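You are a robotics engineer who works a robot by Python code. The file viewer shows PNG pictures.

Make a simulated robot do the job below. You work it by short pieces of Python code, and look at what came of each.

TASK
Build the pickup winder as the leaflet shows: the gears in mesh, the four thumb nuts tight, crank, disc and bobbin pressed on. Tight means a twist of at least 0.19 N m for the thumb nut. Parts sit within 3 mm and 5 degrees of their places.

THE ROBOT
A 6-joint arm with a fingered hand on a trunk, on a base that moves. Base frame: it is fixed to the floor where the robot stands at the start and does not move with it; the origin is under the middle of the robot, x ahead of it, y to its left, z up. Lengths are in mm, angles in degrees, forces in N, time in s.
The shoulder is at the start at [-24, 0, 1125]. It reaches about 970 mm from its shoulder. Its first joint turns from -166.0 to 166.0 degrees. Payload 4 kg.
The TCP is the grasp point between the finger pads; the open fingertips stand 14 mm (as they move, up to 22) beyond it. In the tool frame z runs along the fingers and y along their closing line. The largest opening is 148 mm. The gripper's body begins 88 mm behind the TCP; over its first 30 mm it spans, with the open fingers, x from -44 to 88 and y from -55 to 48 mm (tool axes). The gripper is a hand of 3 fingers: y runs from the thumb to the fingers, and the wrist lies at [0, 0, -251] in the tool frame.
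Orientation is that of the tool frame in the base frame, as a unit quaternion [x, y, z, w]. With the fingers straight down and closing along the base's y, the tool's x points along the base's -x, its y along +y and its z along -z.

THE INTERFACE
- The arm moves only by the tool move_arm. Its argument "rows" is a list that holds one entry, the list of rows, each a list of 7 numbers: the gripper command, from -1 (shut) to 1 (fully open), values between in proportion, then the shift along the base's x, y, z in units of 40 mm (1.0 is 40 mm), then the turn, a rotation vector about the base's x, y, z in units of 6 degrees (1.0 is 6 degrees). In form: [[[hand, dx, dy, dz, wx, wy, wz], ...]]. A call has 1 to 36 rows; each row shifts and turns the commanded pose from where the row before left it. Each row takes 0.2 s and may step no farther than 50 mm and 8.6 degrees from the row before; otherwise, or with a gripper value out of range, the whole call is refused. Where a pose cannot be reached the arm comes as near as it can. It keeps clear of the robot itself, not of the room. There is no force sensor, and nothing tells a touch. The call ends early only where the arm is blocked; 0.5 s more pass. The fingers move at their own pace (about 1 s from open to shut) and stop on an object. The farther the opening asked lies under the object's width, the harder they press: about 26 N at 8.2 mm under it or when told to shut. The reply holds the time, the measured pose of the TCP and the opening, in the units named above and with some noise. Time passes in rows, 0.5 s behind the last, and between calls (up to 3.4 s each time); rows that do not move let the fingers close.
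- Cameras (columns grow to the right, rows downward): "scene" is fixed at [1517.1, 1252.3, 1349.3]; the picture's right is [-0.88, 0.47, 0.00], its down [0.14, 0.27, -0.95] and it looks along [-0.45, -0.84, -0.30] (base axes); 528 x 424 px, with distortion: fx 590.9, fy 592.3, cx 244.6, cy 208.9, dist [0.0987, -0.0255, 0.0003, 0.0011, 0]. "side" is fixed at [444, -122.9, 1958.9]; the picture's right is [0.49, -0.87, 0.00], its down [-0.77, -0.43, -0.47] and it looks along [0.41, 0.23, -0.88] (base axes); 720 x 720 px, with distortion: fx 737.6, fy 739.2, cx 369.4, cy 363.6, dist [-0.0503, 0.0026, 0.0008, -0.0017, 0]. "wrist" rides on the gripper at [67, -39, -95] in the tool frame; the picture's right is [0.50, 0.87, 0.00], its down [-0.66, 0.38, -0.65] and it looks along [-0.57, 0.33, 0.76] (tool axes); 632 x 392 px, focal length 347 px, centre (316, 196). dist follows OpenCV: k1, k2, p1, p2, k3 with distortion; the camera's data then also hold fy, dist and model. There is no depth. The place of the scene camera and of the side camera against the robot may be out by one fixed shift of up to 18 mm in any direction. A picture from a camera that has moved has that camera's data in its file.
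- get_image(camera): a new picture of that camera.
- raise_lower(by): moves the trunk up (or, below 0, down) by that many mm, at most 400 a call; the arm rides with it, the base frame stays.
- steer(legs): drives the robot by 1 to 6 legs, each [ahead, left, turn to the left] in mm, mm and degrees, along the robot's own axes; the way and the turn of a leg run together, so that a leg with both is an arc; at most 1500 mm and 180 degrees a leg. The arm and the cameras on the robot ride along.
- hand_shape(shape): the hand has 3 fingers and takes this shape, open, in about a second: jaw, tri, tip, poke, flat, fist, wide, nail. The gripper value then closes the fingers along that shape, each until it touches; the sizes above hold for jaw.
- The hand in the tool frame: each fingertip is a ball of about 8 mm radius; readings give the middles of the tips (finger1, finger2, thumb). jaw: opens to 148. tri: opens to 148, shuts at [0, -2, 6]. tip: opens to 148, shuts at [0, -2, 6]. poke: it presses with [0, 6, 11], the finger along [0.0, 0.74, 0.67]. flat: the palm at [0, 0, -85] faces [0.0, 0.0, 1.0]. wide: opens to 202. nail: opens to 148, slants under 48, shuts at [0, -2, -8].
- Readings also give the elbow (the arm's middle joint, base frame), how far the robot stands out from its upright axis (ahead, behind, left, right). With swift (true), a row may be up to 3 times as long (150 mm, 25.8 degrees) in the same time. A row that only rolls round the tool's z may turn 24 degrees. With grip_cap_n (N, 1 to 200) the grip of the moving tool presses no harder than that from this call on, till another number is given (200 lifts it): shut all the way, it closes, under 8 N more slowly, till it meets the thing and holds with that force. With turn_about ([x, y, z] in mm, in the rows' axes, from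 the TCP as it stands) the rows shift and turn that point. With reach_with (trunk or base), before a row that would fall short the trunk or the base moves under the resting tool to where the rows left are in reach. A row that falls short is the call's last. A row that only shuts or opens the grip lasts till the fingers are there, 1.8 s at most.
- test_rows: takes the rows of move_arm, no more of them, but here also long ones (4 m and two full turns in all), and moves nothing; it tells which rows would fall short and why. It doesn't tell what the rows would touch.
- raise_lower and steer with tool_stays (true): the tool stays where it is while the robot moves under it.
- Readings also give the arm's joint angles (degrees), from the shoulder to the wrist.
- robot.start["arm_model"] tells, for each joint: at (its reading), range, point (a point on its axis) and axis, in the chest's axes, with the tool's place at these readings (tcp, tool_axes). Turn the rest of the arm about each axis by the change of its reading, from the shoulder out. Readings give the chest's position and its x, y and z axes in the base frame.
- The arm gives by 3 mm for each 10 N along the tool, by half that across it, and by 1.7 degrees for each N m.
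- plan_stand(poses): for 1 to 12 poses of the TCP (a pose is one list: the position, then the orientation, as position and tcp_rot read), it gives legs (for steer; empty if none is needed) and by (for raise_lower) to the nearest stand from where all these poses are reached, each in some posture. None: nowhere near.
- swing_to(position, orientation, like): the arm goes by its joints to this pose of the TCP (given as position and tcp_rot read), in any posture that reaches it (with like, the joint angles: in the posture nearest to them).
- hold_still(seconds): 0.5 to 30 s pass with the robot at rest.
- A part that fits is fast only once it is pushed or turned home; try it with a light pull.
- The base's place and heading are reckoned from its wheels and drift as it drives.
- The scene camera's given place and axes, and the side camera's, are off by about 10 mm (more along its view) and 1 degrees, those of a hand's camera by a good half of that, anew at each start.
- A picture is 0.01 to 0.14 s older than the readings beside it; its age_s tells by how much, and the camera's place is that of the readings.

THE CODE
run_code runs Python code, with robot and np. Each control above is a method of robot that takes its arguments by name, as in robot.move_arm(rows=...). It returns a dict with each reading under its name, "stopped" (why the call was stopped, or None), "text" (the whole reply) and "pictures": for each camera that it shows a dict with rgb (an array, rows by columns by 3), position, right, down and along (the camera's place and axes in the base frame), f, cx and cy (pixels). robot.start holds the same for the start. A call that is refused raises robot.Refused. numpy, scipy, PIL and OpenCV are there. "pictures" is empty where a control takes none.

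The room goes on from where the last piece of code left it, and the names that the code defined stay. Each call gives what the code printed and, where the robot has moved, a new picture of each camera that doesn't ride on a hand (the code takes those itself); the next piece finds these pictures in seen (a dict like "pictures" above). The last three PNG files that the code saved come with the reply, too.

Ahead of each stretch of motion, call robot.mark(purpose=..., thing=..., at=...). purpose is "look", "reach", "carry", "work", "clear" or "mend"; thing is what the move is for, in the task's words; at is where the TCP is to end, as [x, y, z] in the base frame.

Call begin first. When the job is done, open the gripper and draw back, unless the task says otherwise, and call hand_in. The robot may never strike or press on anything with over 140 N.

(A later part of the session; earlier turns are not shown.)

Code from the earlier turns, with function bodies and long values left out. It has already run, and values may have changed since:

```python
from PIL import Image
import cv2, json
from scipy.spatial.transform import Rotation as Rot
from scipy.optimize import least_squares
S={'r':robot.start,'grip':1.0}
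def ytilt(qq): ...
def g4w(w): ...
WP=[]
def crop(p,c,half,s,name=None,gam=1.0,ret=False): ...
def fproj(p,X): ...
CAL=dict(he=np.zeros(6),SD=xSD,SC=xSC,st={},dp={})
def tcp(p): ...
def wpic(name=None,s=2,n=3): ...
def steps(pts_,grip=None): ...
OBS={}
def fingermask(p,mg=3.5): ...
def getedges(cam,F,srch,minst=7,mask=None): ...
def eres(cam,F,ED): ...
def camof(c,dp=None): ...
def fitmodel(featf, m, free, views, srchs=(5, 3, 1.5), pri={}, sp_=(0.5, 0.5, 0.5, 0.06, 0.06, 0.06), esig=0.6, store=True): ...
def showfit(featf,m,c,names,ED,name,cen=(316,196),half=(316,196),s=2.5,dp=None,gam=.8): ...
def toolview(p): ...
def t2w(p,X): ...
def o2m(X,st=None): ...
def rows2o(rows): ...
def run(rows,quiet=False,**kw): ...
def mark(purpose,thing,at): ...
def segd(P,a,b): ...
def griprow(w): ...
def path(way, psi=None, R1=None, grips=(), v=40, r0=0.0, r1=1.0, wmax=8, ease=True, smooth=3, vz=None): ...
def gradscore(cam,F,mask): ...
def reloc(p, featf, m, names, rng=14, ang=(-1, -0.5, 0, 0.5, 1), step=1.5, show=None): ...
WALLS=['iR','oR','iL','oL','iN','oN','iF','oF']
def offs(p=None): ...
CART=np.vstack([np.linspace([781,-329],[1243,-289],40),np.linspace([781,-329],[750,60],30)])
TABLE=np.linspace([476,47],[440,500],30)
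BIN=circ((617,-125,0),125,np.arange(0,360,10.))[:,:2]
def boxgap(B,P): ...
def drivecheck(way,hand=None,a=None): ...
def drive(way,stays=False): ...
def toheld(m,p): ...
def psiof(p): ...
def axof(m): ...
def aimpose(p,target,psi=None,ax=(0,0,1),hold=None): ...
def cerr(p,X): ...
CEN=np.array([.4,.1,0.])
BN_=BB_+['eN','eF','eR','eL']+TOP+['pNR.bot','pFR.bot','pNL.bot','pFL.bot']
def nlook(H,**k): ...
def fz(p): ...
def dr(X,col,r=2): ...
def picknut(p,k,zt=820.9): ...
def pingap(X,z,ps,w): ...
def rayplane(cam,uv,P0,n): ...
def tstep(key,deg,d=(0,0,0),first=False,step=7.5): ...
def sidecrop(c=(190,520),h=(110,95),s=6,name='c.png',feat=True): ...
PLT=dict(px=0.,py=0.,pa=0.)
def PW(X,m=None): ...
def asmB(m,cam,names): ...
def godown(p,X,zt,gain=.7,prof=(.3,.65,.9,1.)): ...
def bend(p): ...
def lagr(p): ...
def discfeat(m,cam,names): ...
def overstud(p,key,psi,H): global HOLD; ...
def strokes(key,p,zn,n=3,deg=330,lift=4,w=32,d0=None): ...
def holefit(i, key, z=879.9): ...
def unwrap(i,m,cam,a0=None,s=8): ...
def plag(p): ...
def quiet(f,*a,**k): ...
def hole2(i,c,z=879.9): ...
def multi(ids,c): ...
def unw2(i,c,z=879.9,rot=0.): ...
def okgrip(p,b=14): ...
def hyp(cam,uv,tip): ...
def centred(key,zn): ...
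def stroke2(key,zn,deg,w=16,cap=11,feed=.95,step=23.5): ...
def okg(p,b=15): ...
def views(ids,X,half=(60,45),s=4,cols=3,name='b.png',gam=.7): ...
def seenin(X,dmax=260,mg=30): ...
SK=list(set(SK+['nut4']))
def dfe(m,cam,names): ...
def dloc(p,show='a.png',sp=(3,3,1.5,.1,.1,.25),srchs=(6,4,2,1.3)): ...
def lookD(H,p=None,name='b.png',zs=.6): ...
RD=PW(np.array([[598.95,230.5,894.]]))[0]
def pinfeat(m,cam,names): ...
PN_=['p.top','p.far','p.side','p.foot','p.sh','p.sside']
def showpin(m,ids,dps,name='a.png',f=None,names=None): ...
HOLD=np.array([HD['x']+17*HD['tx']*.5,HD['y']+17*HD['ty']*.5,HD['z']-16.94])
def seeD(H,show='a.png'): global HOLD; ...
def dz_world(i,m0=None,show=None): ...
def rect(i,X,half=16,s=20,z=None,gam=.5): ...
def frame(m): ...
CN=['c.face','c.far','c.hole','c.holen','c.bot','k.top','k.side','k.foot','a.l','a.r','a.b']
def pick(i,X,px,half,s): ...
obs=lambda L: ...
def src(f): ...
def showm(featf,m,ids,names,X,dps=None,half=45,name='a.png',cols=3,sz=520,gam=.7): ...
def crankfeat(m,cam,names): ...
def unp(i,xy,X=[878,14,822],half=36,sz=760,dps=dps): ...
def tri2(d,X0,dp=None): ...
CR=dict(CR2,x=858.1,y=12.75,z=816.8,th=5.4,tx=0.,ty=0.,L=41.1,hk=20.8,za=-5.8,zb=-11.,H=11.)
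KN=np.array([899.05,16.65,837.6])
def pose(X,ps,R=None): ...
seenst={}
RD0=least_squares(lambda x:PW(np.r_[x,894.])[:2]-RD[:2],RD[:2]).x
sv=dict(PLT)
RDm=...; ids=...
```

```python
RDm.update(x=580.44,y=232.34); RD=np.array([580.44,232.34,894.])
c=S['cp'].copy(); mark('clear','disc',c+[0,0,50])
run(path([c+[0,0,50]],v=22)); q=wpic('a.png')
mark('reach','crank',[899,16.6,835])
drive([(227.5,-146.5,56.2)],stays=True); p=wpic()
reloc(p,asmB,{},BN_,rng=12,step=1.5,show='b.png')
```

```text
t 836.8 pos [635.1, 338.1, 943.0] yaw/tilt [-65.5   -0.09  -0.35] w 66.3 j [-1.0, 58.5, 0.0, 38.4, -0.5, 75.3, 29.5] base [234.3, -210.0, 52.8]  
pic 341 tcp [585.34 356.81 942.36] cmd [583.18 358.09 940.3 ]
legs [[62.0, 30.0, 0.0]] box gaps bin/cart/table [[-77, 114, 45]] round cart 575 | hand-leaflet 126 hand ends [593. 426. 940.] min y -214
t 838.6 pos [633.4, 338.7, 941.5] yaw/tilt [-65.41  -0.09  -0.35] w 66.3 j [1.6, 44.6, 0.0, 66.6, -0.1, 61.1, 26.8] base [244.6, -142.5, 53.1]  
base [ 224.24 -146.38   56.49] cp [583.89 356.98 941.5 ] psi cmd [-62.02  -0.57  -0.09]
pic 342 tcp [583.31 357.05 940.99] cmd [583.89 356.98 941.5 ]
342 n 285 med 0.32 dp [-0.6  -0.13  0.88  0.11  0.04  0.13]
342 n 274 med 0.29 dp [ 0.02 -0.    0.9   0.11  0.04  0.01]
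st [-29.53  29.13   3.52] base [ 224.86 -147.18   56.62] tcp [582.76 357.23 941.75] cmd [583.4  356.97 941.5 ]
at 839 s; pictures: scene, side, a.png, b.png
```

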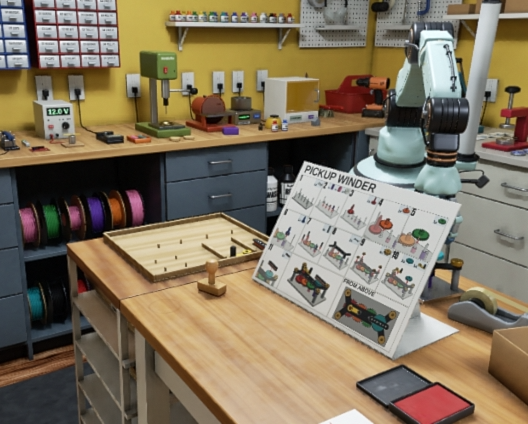

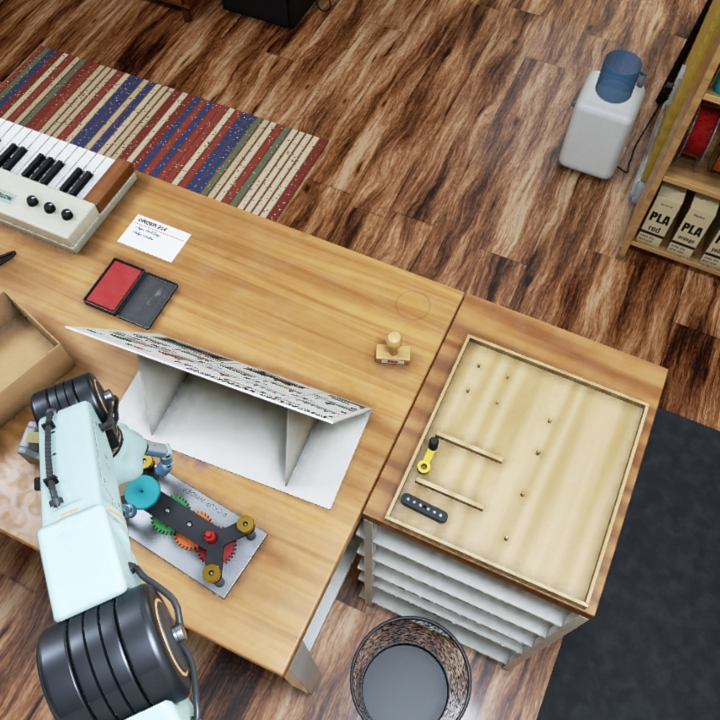

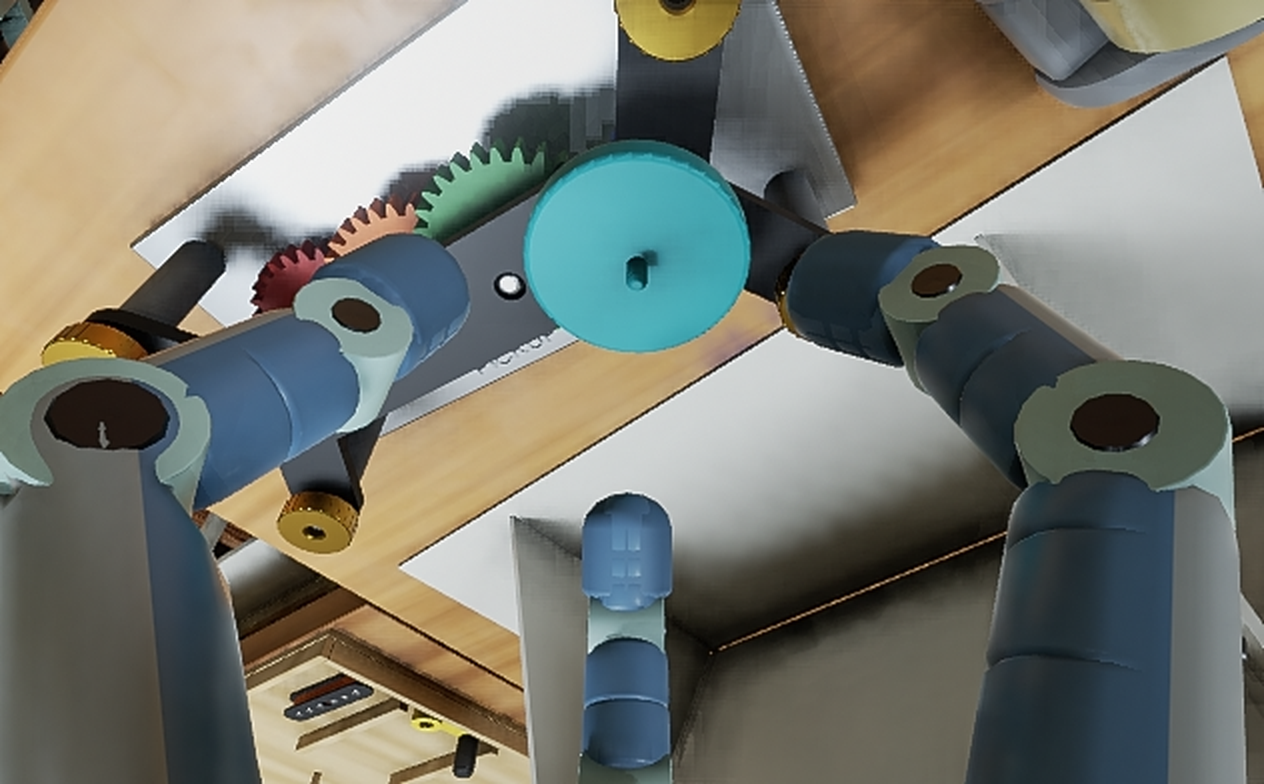

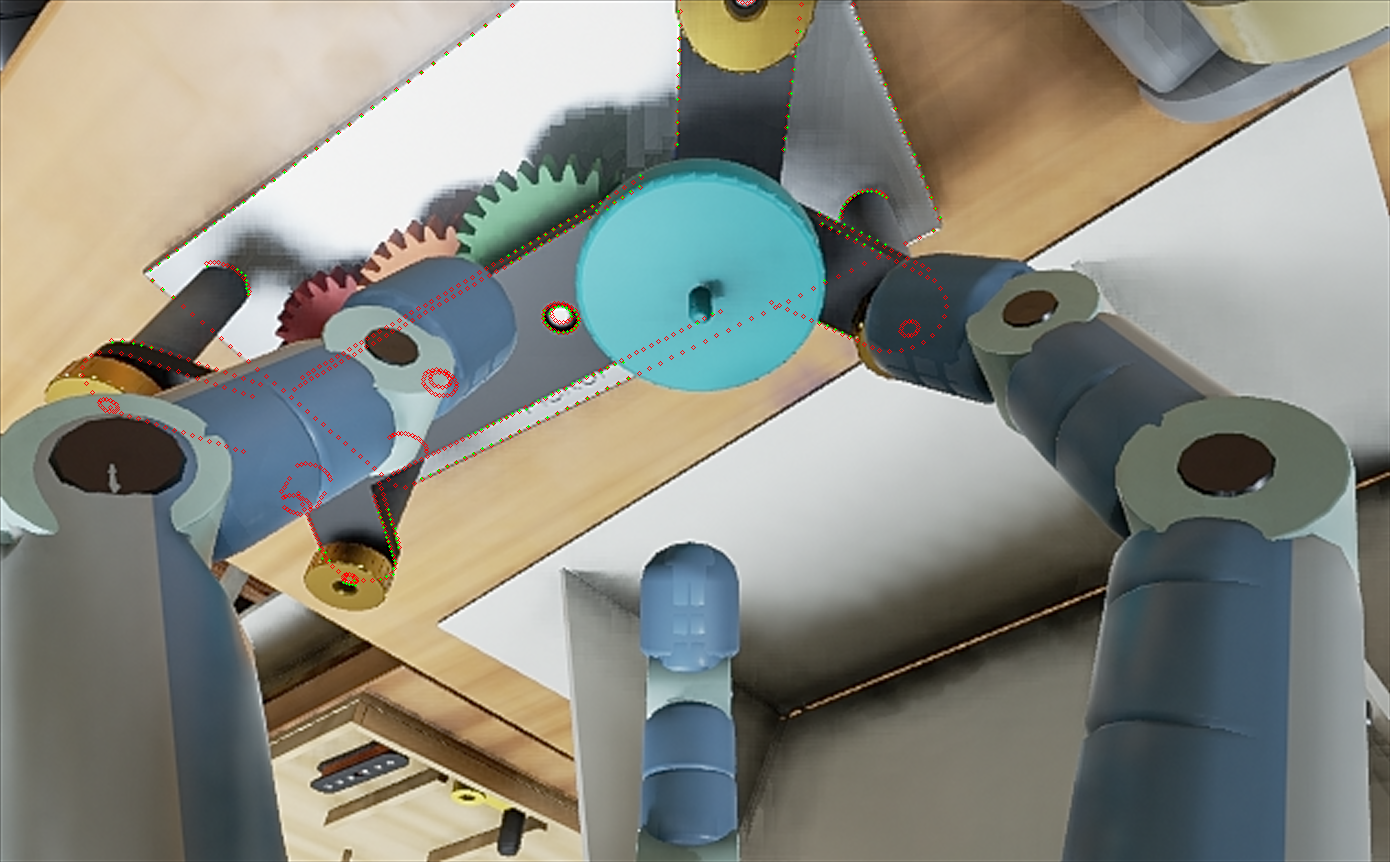

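```python
S['cp']=S['cp']; print(CEN,HOLD)
ps=-24.6; c=Rot.from_euler('z',ps,degrees=True).apply(CEN); T=np.array([KN[0]-c[0],KN[1]-c[1],866.])
way=[[612,135,942],[672,-22,935],[830,-12,915],T+[-8,-2,20],T]
rows=path(way,psi=ps,grips=[(0,30)],v=46,r1=.8); P=S['cp']+np.cumsum(np.array(rows)[:,1:4]*40,0)
print(len(rows),'leaflet %.0f'%segd(P[:,:2],(765.6,120.5),(705.6,531.3)).min(),'max step',np.linalg.norm(np.array(rows)[:,1:4],axis=1).max()*40)
r=robot.test_rows(rows=[rows2o(rows+[[rows[-1][0],0,0,-31/40,0,0,0]])]); print(r['text'])
print(list(OBS)); print(SK)
OBS['rib2']=[(np.array([935.,-96.]),np.array([922.5,21.]),3.5,817.,817.)]
SK2=[k for k in OBS if k not in('rib1','rib2') and not k.startswith('w')]; print({k:OBS[k] for k in OBS if k not in SK2})
```

```text
[0.4 0.1 0. ] [ -0.01   0.91 -16.76]
19 leaflet 137 max step 43.98276058790244
every row is in reach
fingertips at the last pose, as now bent (base frame): [[906.0, 14.0, 831.0], [969.0, -20.0, 830.0], [909.0, -56.0, 829.0]]
['wallN', 'wallR', 'wallL', 'wallF', 'nut3', 'teal', 'nut4', 'ax0', 'ax1', 'ax2', 'ax3', 'sNR', 'sFR', 'sNL', 'sFL', 'redP', 'orP', 'grP', 'blP', 'pNR', 'pFR', 'pNL', 'pFL', 'rib1', 'bobbin', 'pegs']
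['redP', 'sNR', 'nut4', 'sFL', 'orP', 'rib1', 'sFR', 'sNL', 'ax3', 'pFL', 'grP', 'pNR', 'pFR', 'nut3', 'pNL', 'ax1', 'ax0', 'blP', 'bobbin', 'ax2']
{'wallN': [(array([ 782.63, -307.81]), array([753.35,  24.62]), 3, np.float64(819.0192940084839), np.float64(819.0192940084839))], 'wallR': [(array([ 782.63, -307.81]), array([1148.63, -275.57]), 3, np.float64(819.0192940084839), np.float64(819.0192940084839))], 'wallL': [(array([753.35,  24.62]), array([1119.35,   56.85]), 3, np.float64(819.0192940084839), np.float64(819.0192940084839))], 'wallF': [(array([1148.63, -275.57]), array([1119.35,   56.85]), 3, np.float64(819.0192940084839), np.float64(819.0192940084839))], 'rib1': [(array([ 846.47, -103.51]), array([833.92,  13.48]), 3.5, 817.0, 817.0)], 'rib2': [(array([935., -96.]), array([922.5,  21. ]), 3.5, 817.0, 817.0)]}
at 839 s; pictures: scene, side
```

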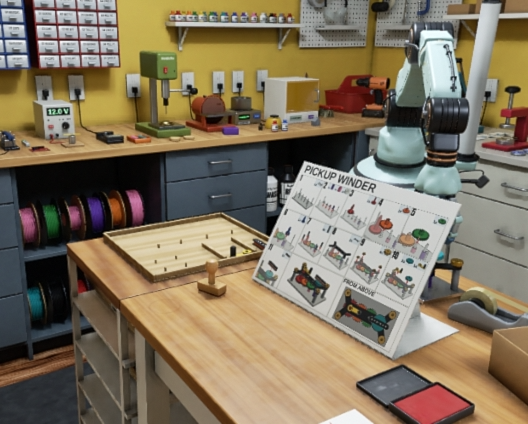

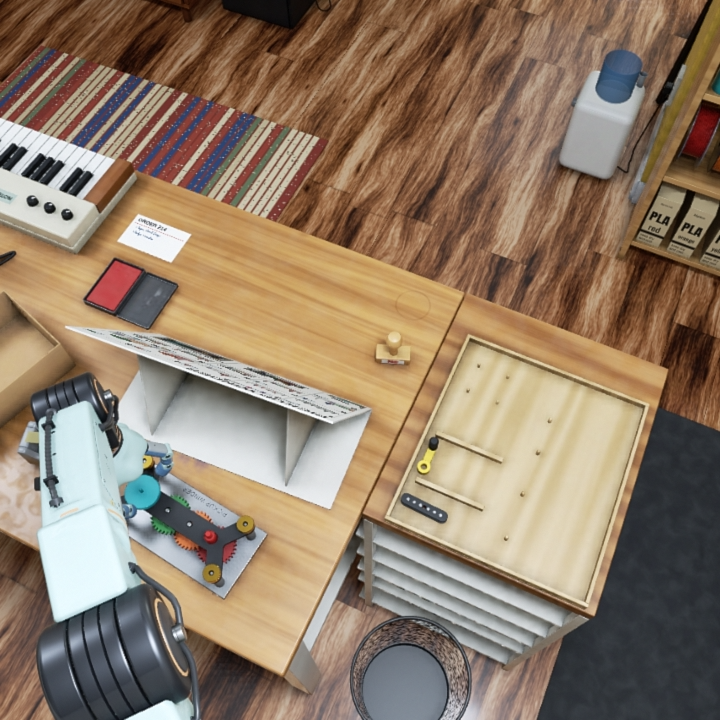

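```python
mark('reach','crank',[T[0],T[1],835.5])
run(rows); p=wpic()
def cloc(p,show='a.png',sp=(4,4,2,.1,.1,.25),srchs=(4,2.5,1.5,1.2),rng=7):
    nm=CN+WALLS; i=p['id']; B=cv2.GaussianBlur(p['f32'],(0,0),1.); gs=(cv2.Sobel(B,cv2.CV_32F,1,0)/8,cv2.Sobel(B,cv2.CV_32F,0,1)/8); mk=fingermask(p); F=crankfeat(CR,camof(i),nm); best=(-1,)
    for dx in np.arange(-rng,rng+.1,1):
        for dy in np.arange(-rng,rng+.1,1):
            for dz in (-3,-1.5,0,1.5,3):
                d=np.array([dx,dy,dz,0,0,0]); cam=camof(i,d); cam['gs']=gs; s_=gradscore(cam,F,mk)
                if s_>best[0]: best=(s_,d)
    CAL['dp'][i]=best[1]
    _,ED,_=fitmodel(crankfeat,CR,[],{i:nm},srchs=srchs,sp_=sp); showfit(crankfeat,CR,i,nm,ED[i],show,s=2.2); print('tcp',tcp(p)[0],'off',offs(p),'psi',round(psiof(p),2)); cerr(p,KN)
cloc(p,srchs=(2.5,1.5,1.2))
```

```text
t 843.4 pos [927.3, -22.3, 866.6] yaw/tilt [-28.24   0.47  -0.  ] w 30.5 j [41.8, 67.8, 0.0, 35.9, 5.8, 70.7, -52.2] base [244.5, -143.0, 53.1]  
pic 343 tcp [898.62  15.41 865.79] cmd [898.64  16.73 866.  ]
343 n 179 med 0.32 dp [-2.59  2.94 -1.21 -0.01 -0.06  0.06]
tcp [895.95  18.26 864.67] off [-2.7   1.54 -1.33] psi -24.7
centre error [ 2.7  -1.54]
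at 843 s; pictures: scene, side, a.png
```

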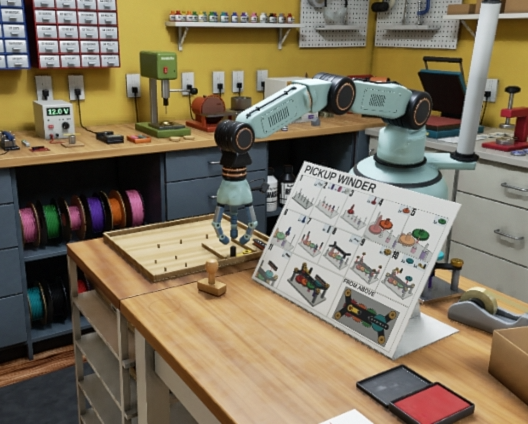

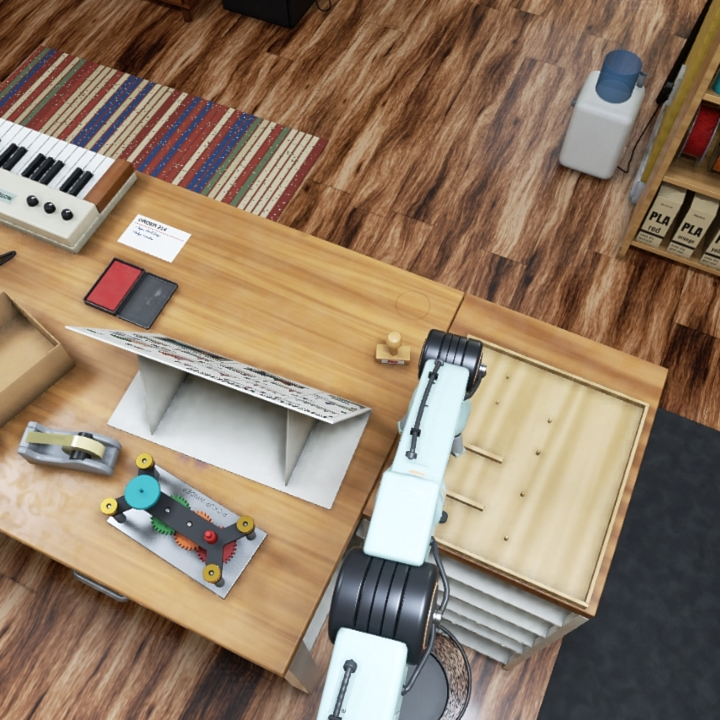

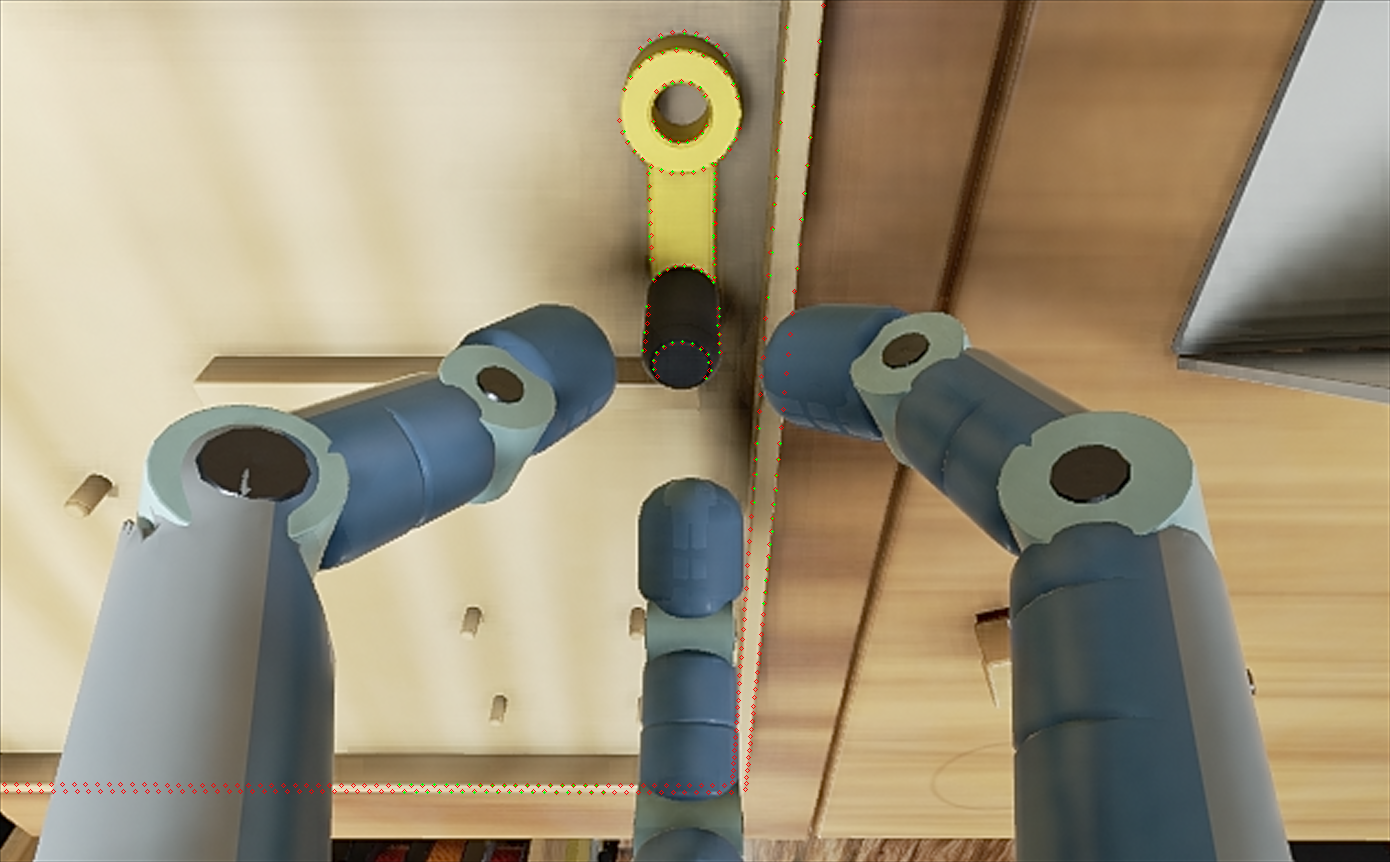

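```python
e=KN-t2w(p,CEN); c=S['cp']+[e[0]*.8,e[1]*.8,0]; D=tcp(p)[0][2]-836.2
rows=steps([c-[0,0,D*s] for s in (.25,.6,.87,1.)]); r=robot.test_rows(rows=[rows2o(rows)]); print(r['text'][:60])
if r['text'].startswith('every'):
    run(rows); p=wpic(); cloc(p,srchs=(2.5,1.5,1.2))
```

```text
every row is in reach
fingertips at the last pose, as now be
t 844.6 pos [929.5, -21.6, 838.6] yaw/tilt [-28.35   0.47  -0.  ] w 30.5 j [41.7, 71.5, 0.0, 32.9, 5.8, 70.0, -52.1] base [244.5, -143.0, 53.1]  
pic 344 tcp [901.27  15.33 837.85] cmd [900.8   15.5  837.53]
344 n 135 med 0.36 dp [-1.65  2.94 -1.3   0.02  0.02  0.19]
tcp [899.38  18.47 836.52] off [-1.42  2.97 -1.01] psi -24.65
centre error [-0.74 -1.74]
at 845 s; pictures: scene, side, a.png
```

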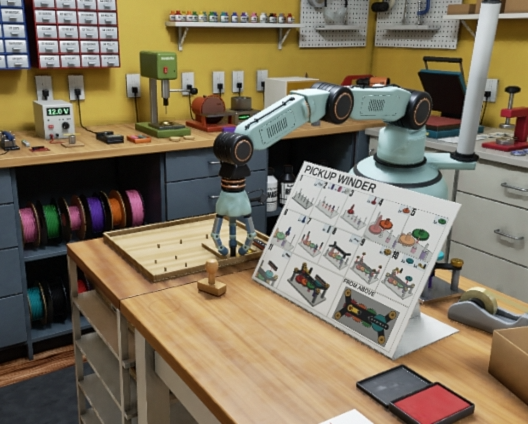

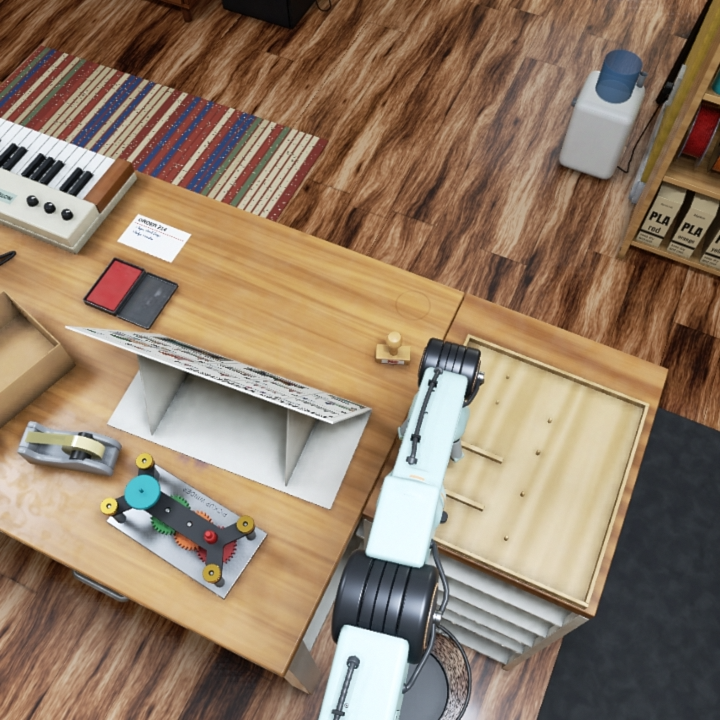

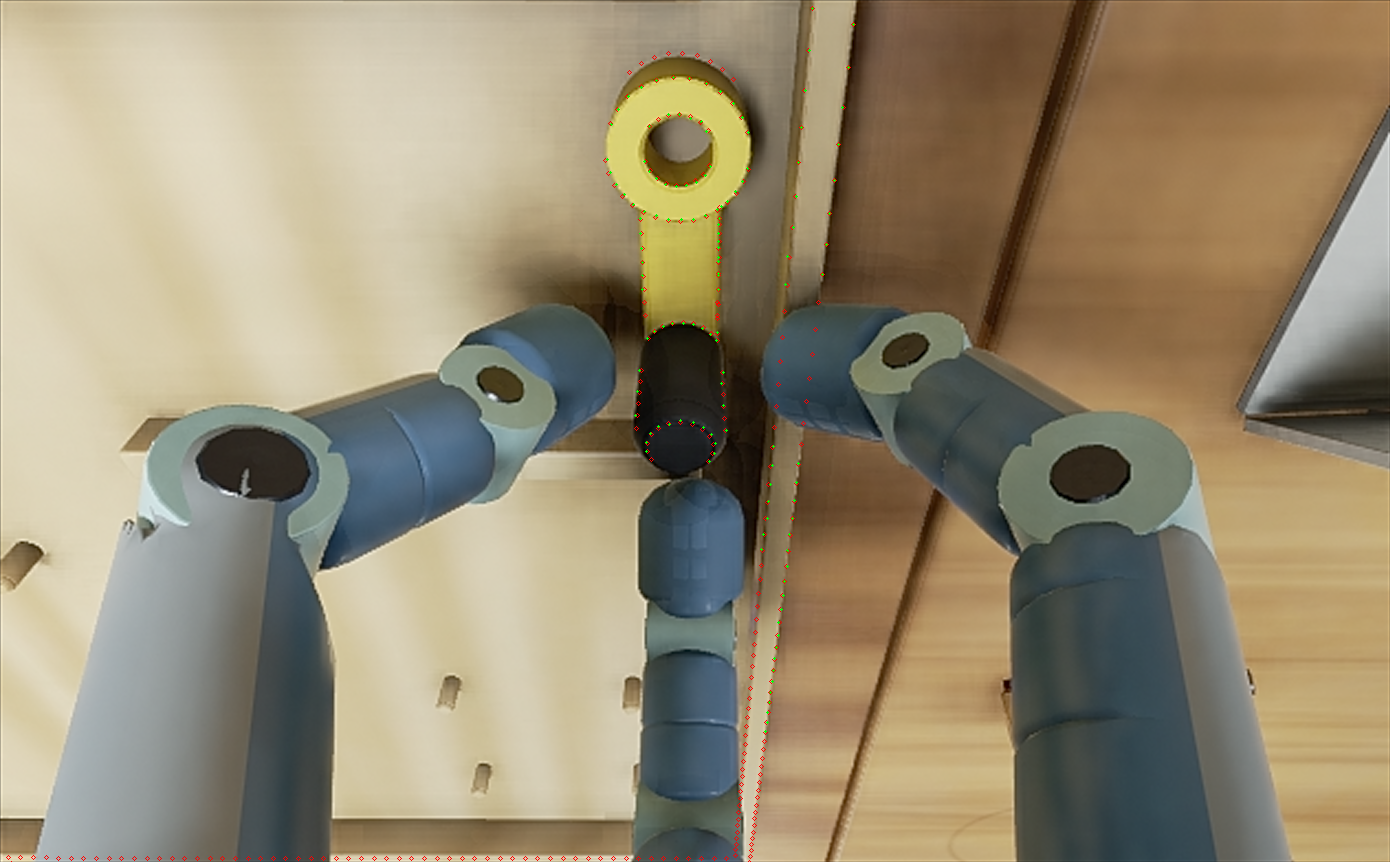

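```python
run(steps([S['cp']+[-.45,-1.15,-.5]],grip=g4w(21))); p=wpic(); cloc(p,srchs=(2,1.5,1.2),rng=5)
```

```text
t 845.3 pos [929.1, -22.9, 836.2] yaw/tilt [-28.35   0.47  -0.  ] w 27.4 j [41.7, 71.3, 0.0, 33.5, 5.9, 69.6, -52.3] base [244.5, -143.0, 53.1]  
pic 345 tcp [900.74  15.06 836.43] cmd [900.35  14.35 837.03]
345 n 113 med 0.35 dp [-2.33  2.15 -0.4   0.01  0.03  0.05]
tcp [898.23  17.16 835.99] off [-2.12  2.81 -1.04] psi -24.67
centre error [ 0.41 -0.44]
at 845 s; pictures: scene, side, a.png
```

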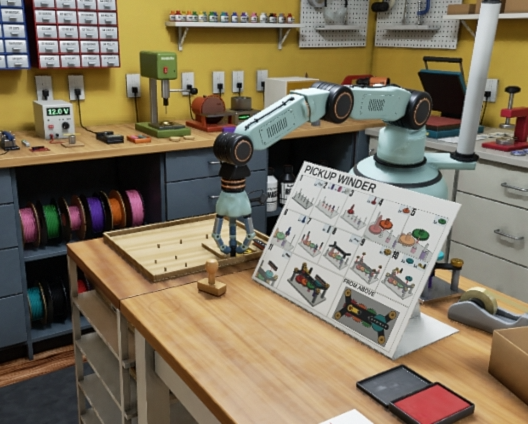

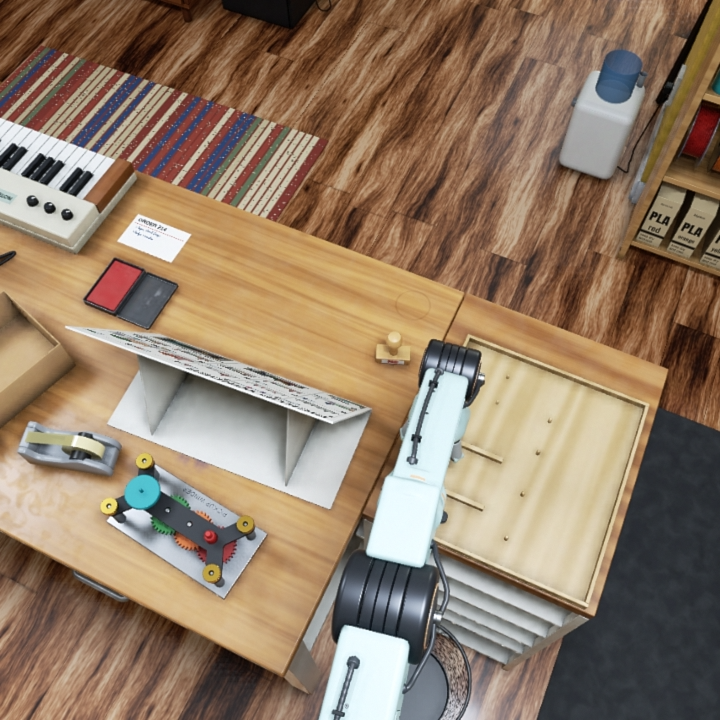

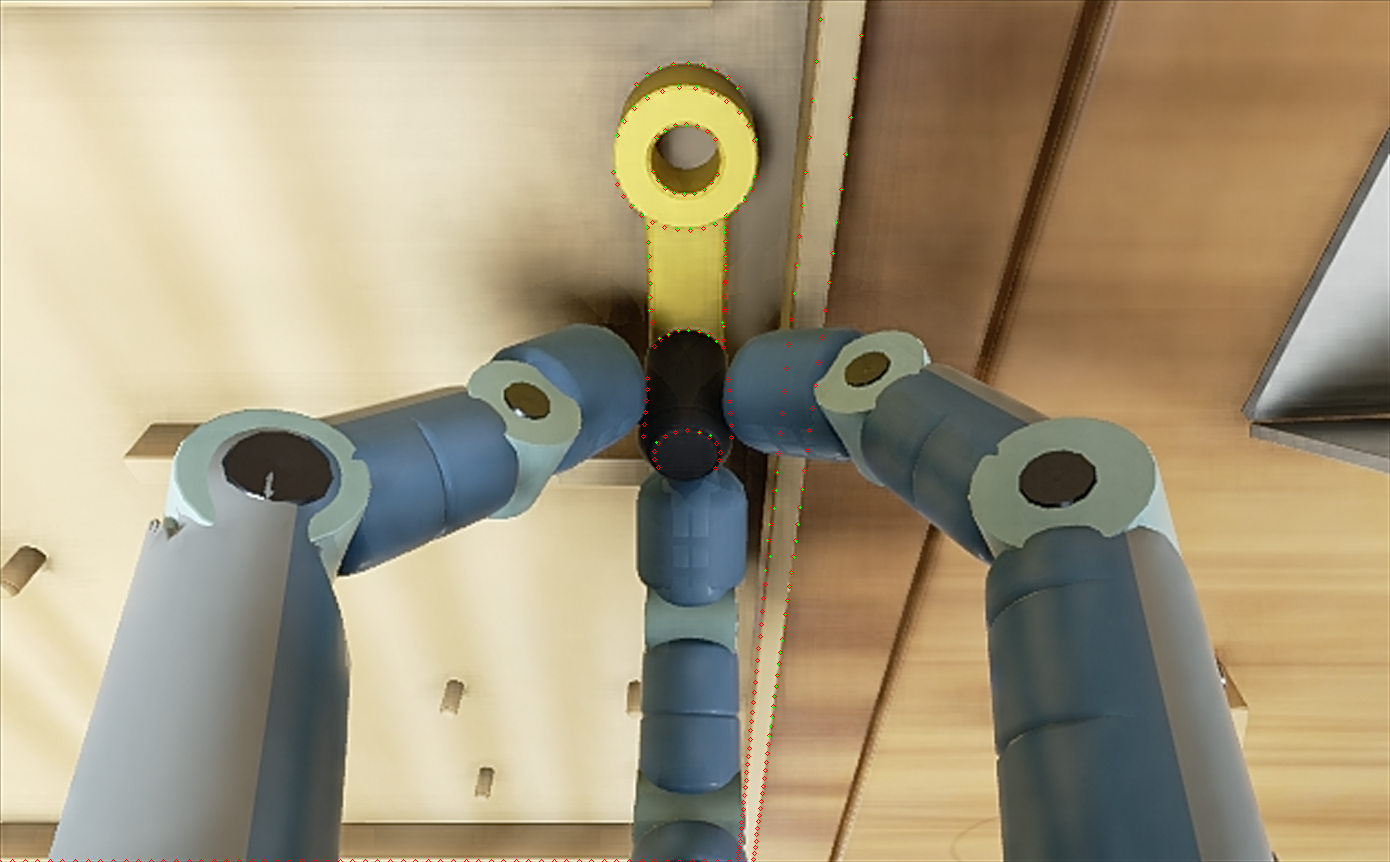

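```python
p0=p
run(griprow(None),grip_cap_n=12); p1=wpic(); fz(p1)
KT=RD+41.1*np.array([np.cos(np.radians(88.5)),np.sin(np.radians(88.5)),0])
mark('carry','crank',[KT[0],KT[1],913.5])
c=S['cp'].copy(); run(path([c+[0,0,10],c+[-2,-1,34]],v=14)); p=wpic('a.png'); fz(p)
Image.fromarray(np.hstack([crop(q,(312,130),(70,125),4,gam=.7,ret=True)[0] for q in (p0,p1,p)])).save('b.png')
```

```text
t 846.4 pos [929.2, -22.9, 836.5] yaw/tilt [-28.35   0.47  -0.  ] w 13.8 j [41.7, 71.2, 0.0, 33.5, 5.8, 69.6, -52.3] base [244.5, -143.0, 53.1]  
pic 346 tcp [901.09  14.99 837.21] cmd [900.35  14.35 837.03]
finger az [32.1, 146.4, -88.1] R [13.3, 13.2, 14.7] lag by reading -0.23
t 847.7 pos [926.8, -21.6, 872.0] yaw/tilt [-28.35   0.47  -0.  ] w 13.9 j [41.8, 67.1, 0.0, 36.5, 5.8, 70.7, -52.2] base [244.5, -143.0, 53.1]  
pic 347 tcp [898.11  15.92 871.05] cmd [898.35  13.35 871.03]
finger az [31.2, 150.9, -88.1] R [12.7, 12.4, 14.7] lag by reading -0.23
at 848 s; pictures: scene, side, a.png, b.png
```

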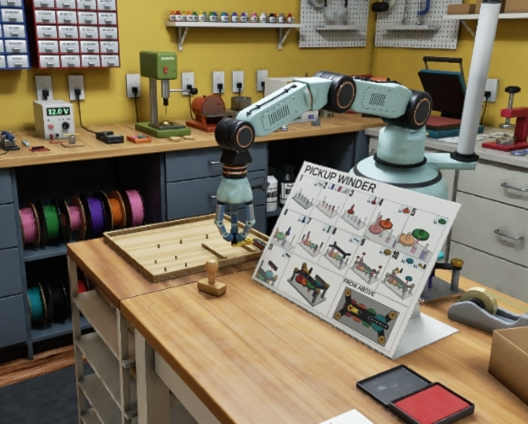

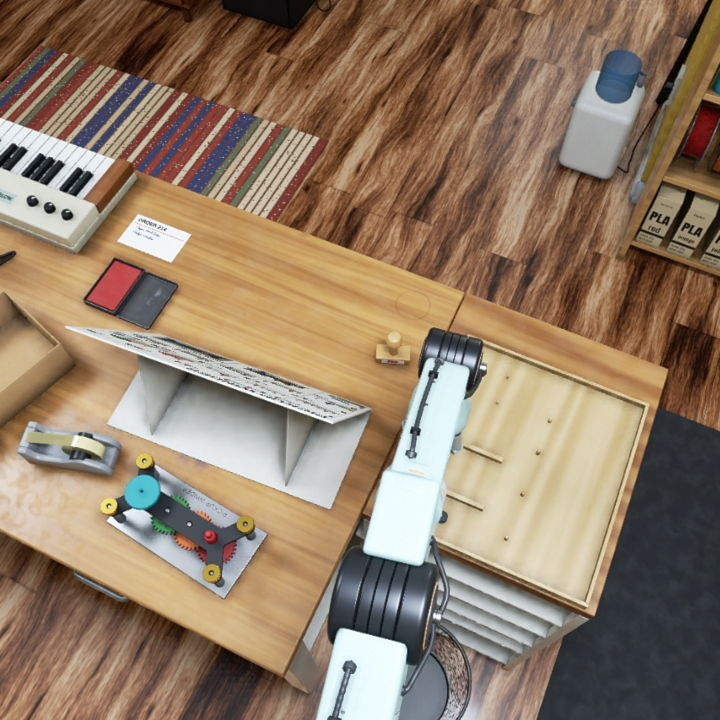

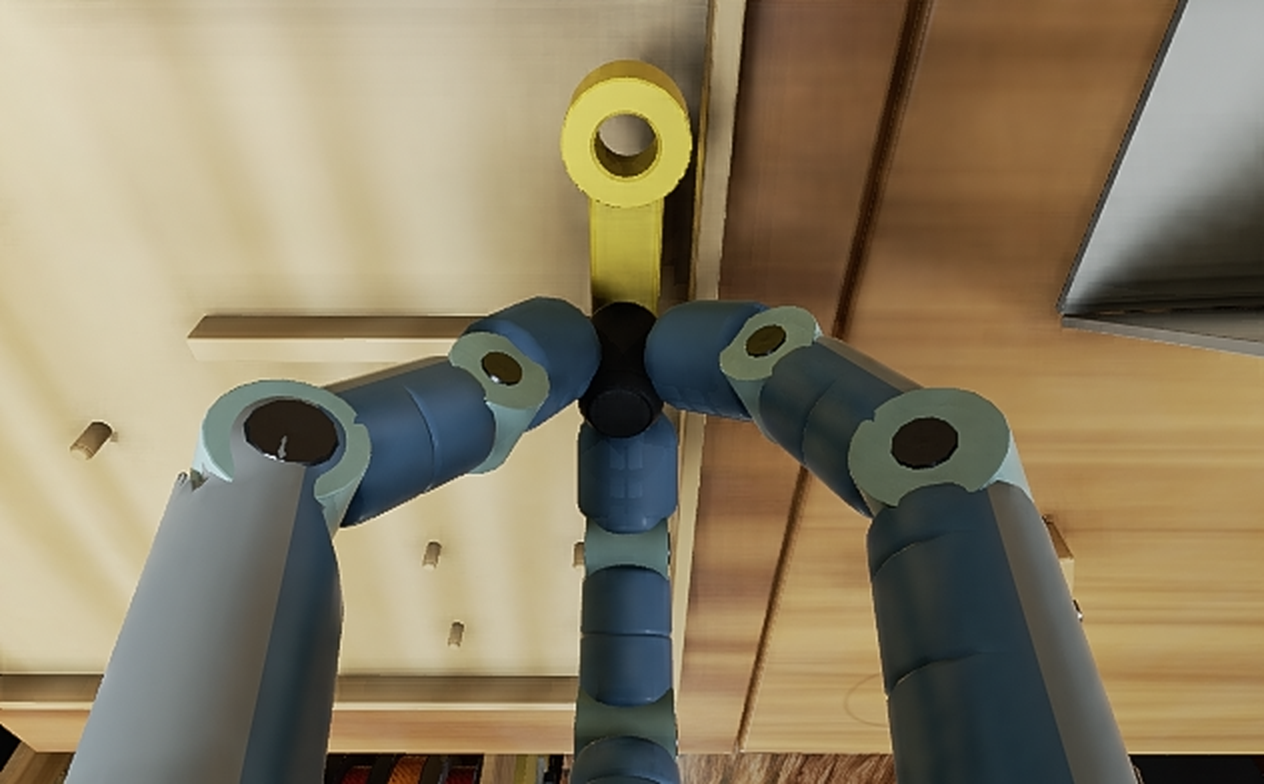

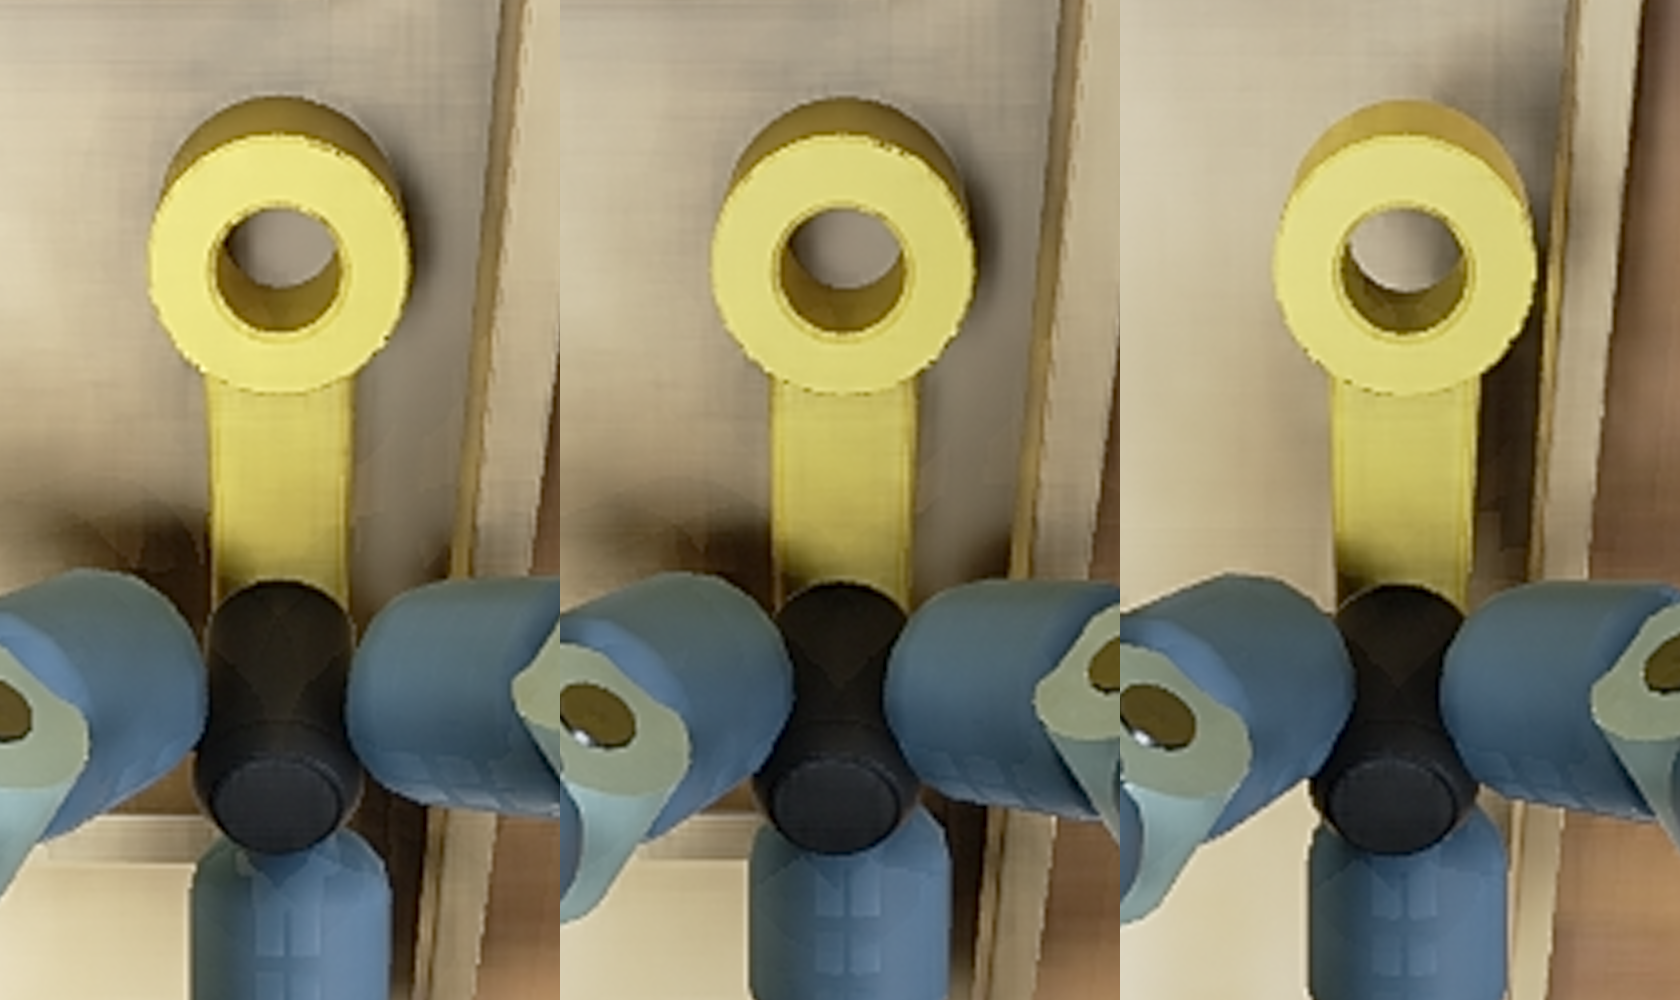

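```python
_cf2=crankfeat
def crankfeat(m,cam,names):
    F=_cf2(m,cam,[n for n in names if n not in('c.holeb','c.holet','k.ft','k.all')]); c,R=frame(m); L=R.T@(cam['position']-c); W=lambda P:c+np.array(P)@R.T
    def A(o,r,z,a):
        az=np.arctan2(L[1],L[0]-o); f=lambda t:W(np.c_[o+r*np.cos(az+np.radians(t)),r*np.sin(az+np.radians(t)),np.full(len(t),z)]); return f(a),f(a+1)
    if 'c.holeb' in names: F['c.holeb']=A(0,m['rb'],-m['H']+m['cb'],np.linspace(120,240,11))
    if 'c.holet' in names: F['c.holet']=A(0,m['rt'],-m['ci'],np.linspace(-55,55,9))
    if 'k.ft' in names: F['k.ft']=A(m['L'],m['rk'],m['za'],np.linspace(-42,42,8))
    if 'k.all' in names: F['k.all']=A(m['L'],m['rk']-m['ck'],m['hk'],np.linspace(-150,150,16))
    return F
HN=['c.face','c.far','c.hole','c.holet','c.holeb','c.bot','k.all','k.ft','a.l','a.r']
def fitC(p,H,free,pri,names=HN,srchs=(2,1.4,1.,1.),name=None,minst=3):
    cam=toolview(p); m=dict(H)
    for sr in srchs:
        ED=getedges(cam,crankfeat(m,cam,names),sr,minst)
        def f(x):
            mm=dict(m); mm.update(zip(free,x)); e=eres(cam,crankfeat(mm,cam,names),ED)/.3
            return np.r_[np.sign(e)*np.sqrt(np.log1p(e*e))*.5,[(mm[k]-H[k])/pri.get(k,3.) for k in free]]
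        m.update(zip(free,least_squares(f,[m[k] for k in free]).x))
    F=crankfeat(m,cam,names); e=eres(cam,F,ED); print('held',{k:round(float(m[k]),3) for k in free},'n',len(e),'med %.2f'%np.median(np.abs(e)))
    if name:
        im,M=crop(p,(312,120),(70,105),5,gam=.6,ret=True); im=im.copy()
        for a in np.vstack([fproj(cam,X) for X,_ in F.values()])@M[:,:2].T+M[:,2]: cv2.circle(im,(int(round(a[0])),int(round(a[1]))),2,(255,0,0),-1)
        Image.fromarray(im).save(name)
    return m
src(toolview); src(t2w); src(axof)
t,Rt=tcp(p0); Q=np.diag([-1.,1,-1])@Rt.T; up=Q@[0,0,1.]; print('world up in hand',up)
H0=toheld(dict(CR,rb=5.2,cb=.5,rt=5.2),p0); H0.update(th=CR['th']-psiof(p0),tx=-up[0],ty=-up[1]); print({k:round(float(H0[k]),2) for k in('x','y','z','th','tx','ty')})
H0=fitC(p0,H0,['x','y','z','th','r','ri','rt','rb','cb','H','hk','rk','ck','w','L','za'],dict(z=.3,r=.3,ri=.3,rt=.4,rb=.3,cb=.5,H=.3,hk=.5,rk=.3,ck=.5,w=.4,L=.3,za=.4),name='a.png')
PF6=['x','y','z','th','tx','ty']; PR6=dict(z=1.5,tx=.05,ty=.05)
for q in (p0,p1,p): H=fitC(q,H0,PF6,PR6,name='b.png')
```

```text
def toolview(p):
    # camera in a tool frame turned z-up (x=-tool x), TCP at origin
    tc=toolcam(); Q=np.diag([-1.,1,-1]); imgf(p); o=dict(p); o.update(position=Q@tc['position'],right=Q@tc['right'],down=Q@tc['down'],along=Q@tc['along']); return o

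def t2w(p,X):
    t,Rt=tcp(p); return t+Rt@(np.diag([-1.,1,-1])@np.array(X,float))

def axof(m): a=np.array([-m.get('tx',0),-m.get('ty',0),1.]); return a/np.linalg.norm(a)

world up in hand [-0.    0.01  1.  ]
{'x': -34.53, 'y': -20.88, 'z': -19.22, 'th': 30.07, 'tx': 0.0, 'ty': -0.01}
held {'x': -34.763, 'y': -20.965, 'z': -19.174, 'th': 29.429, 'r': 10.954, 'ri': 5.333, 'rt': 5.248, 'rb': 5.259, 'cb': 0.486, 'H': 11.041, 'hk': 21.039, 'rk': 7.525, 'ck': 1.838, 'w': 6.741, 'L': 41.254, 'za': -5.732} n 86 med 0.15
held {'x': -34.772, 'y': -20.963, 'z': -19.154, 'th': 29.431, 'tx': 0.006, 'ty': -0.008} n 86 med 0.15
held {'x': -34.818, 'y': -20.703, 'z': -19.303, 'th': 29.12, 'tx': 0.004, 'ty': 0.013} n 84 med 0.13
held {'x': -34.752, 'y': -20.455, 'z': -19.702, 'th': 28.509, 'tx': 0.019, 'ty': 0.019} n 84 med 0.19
at 848 s; pictures: a.png, b.png
```

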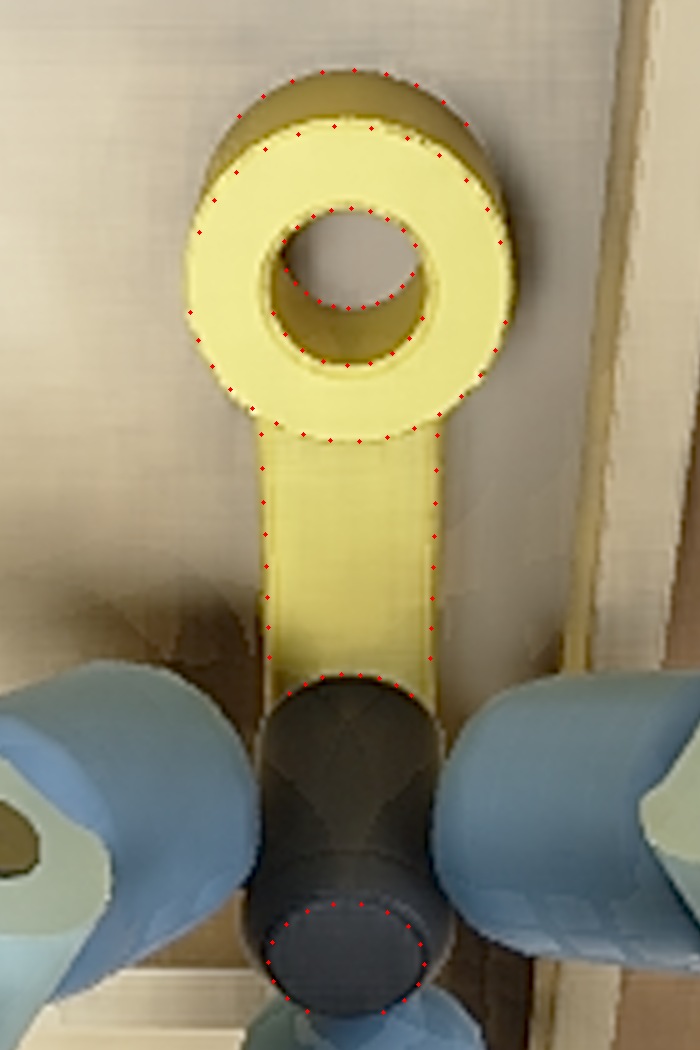

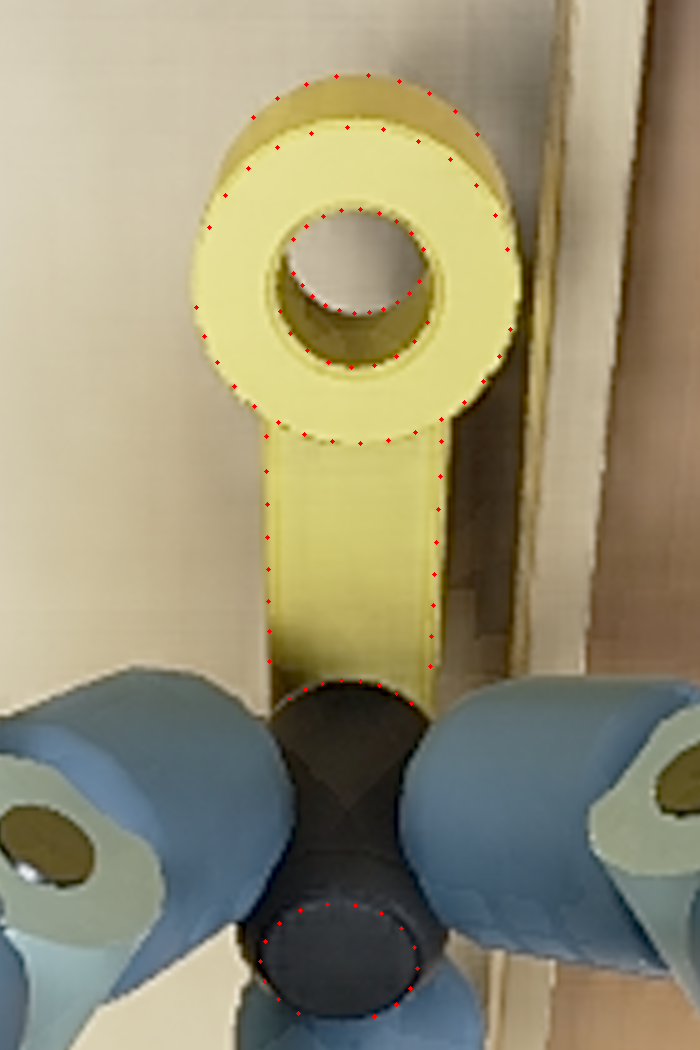

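```python
def holdC(H): c,R=frame(H); return c-R[:,2]*H['H']
HOLD=holdC(H); print(HOLD)
CAL['dp'][p['id']]=np.zeros(6)
ps=88.5-H['th']; Tc,R1=aimpose(p,RD+[0,0,7.5],psi=ps,ax=axof(H)); print(Tc,ytilt(R1.as_quat()))
way=[[850,-8,915],[672,-24,945],[606,130,952],Tc+[2,-25,18],Tc+[0,0,7],Tc]
rows=path(way,R1=R1,v=40,r0=.1,r1=.85); P=S['cp']+np.cumsum(np.array(rows)[:,1:4]*40,0)
print(len(rows),'leaflet %.0f'%segd(P[:,:2],(765.6,120.5),(705.6,531.3)).min()); print(P[-9:].round(0))
r=robot.test_rows(rows=[rows2o(rows)]); print(r['text'][:100])
if r['text'].startswith('every'):
    mark('carry','crank',Tc-[0,0,18.5]); run(rows); p=wpic('a.png'); H=fitC(p,H,PF6,PR6,name='b.png')
```

```text
[-34.54 -20.25 -30.74]
[580.23 270.59 931.16] [60.12 -1.51 -0.8 ]
19 leaflet 136
[[632.  70. 949.]
 [618. 105. 950.]
 [607. 138. 951.]
 [598. 170. 951.]
 [592. 199. 950.]
 [587. 226. 949.]
 [583. 248. 946.]
 [581. 265. 940.]
 [580. 271. 931.]]
every row is in reach
fingertips at the last pose, as now bent (base frame): [[614.0, 246.0, 927.0],
t 851.9 pos [625.2, 253.3, 932.7] yaw/tilt [56.56 -1.79 -0.05] w 14.3 j [5.9, 35.9, 0.0, 85.6, -0.6, 52.1, -99.1] base [244.5, -143.0, 53.1]  
pic 348 tcp [580.51 271.46 931.89] cmd [580.23 270.59 931.16]
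held {'x': -34.837, 'y': -20.051, 'z': -18.881, 'th': 27.261, 'tx': 0.005, 'ty': 0.01} n 86 med 0.18
at 852 s; pictures: scene, side, a.png, b.png
```

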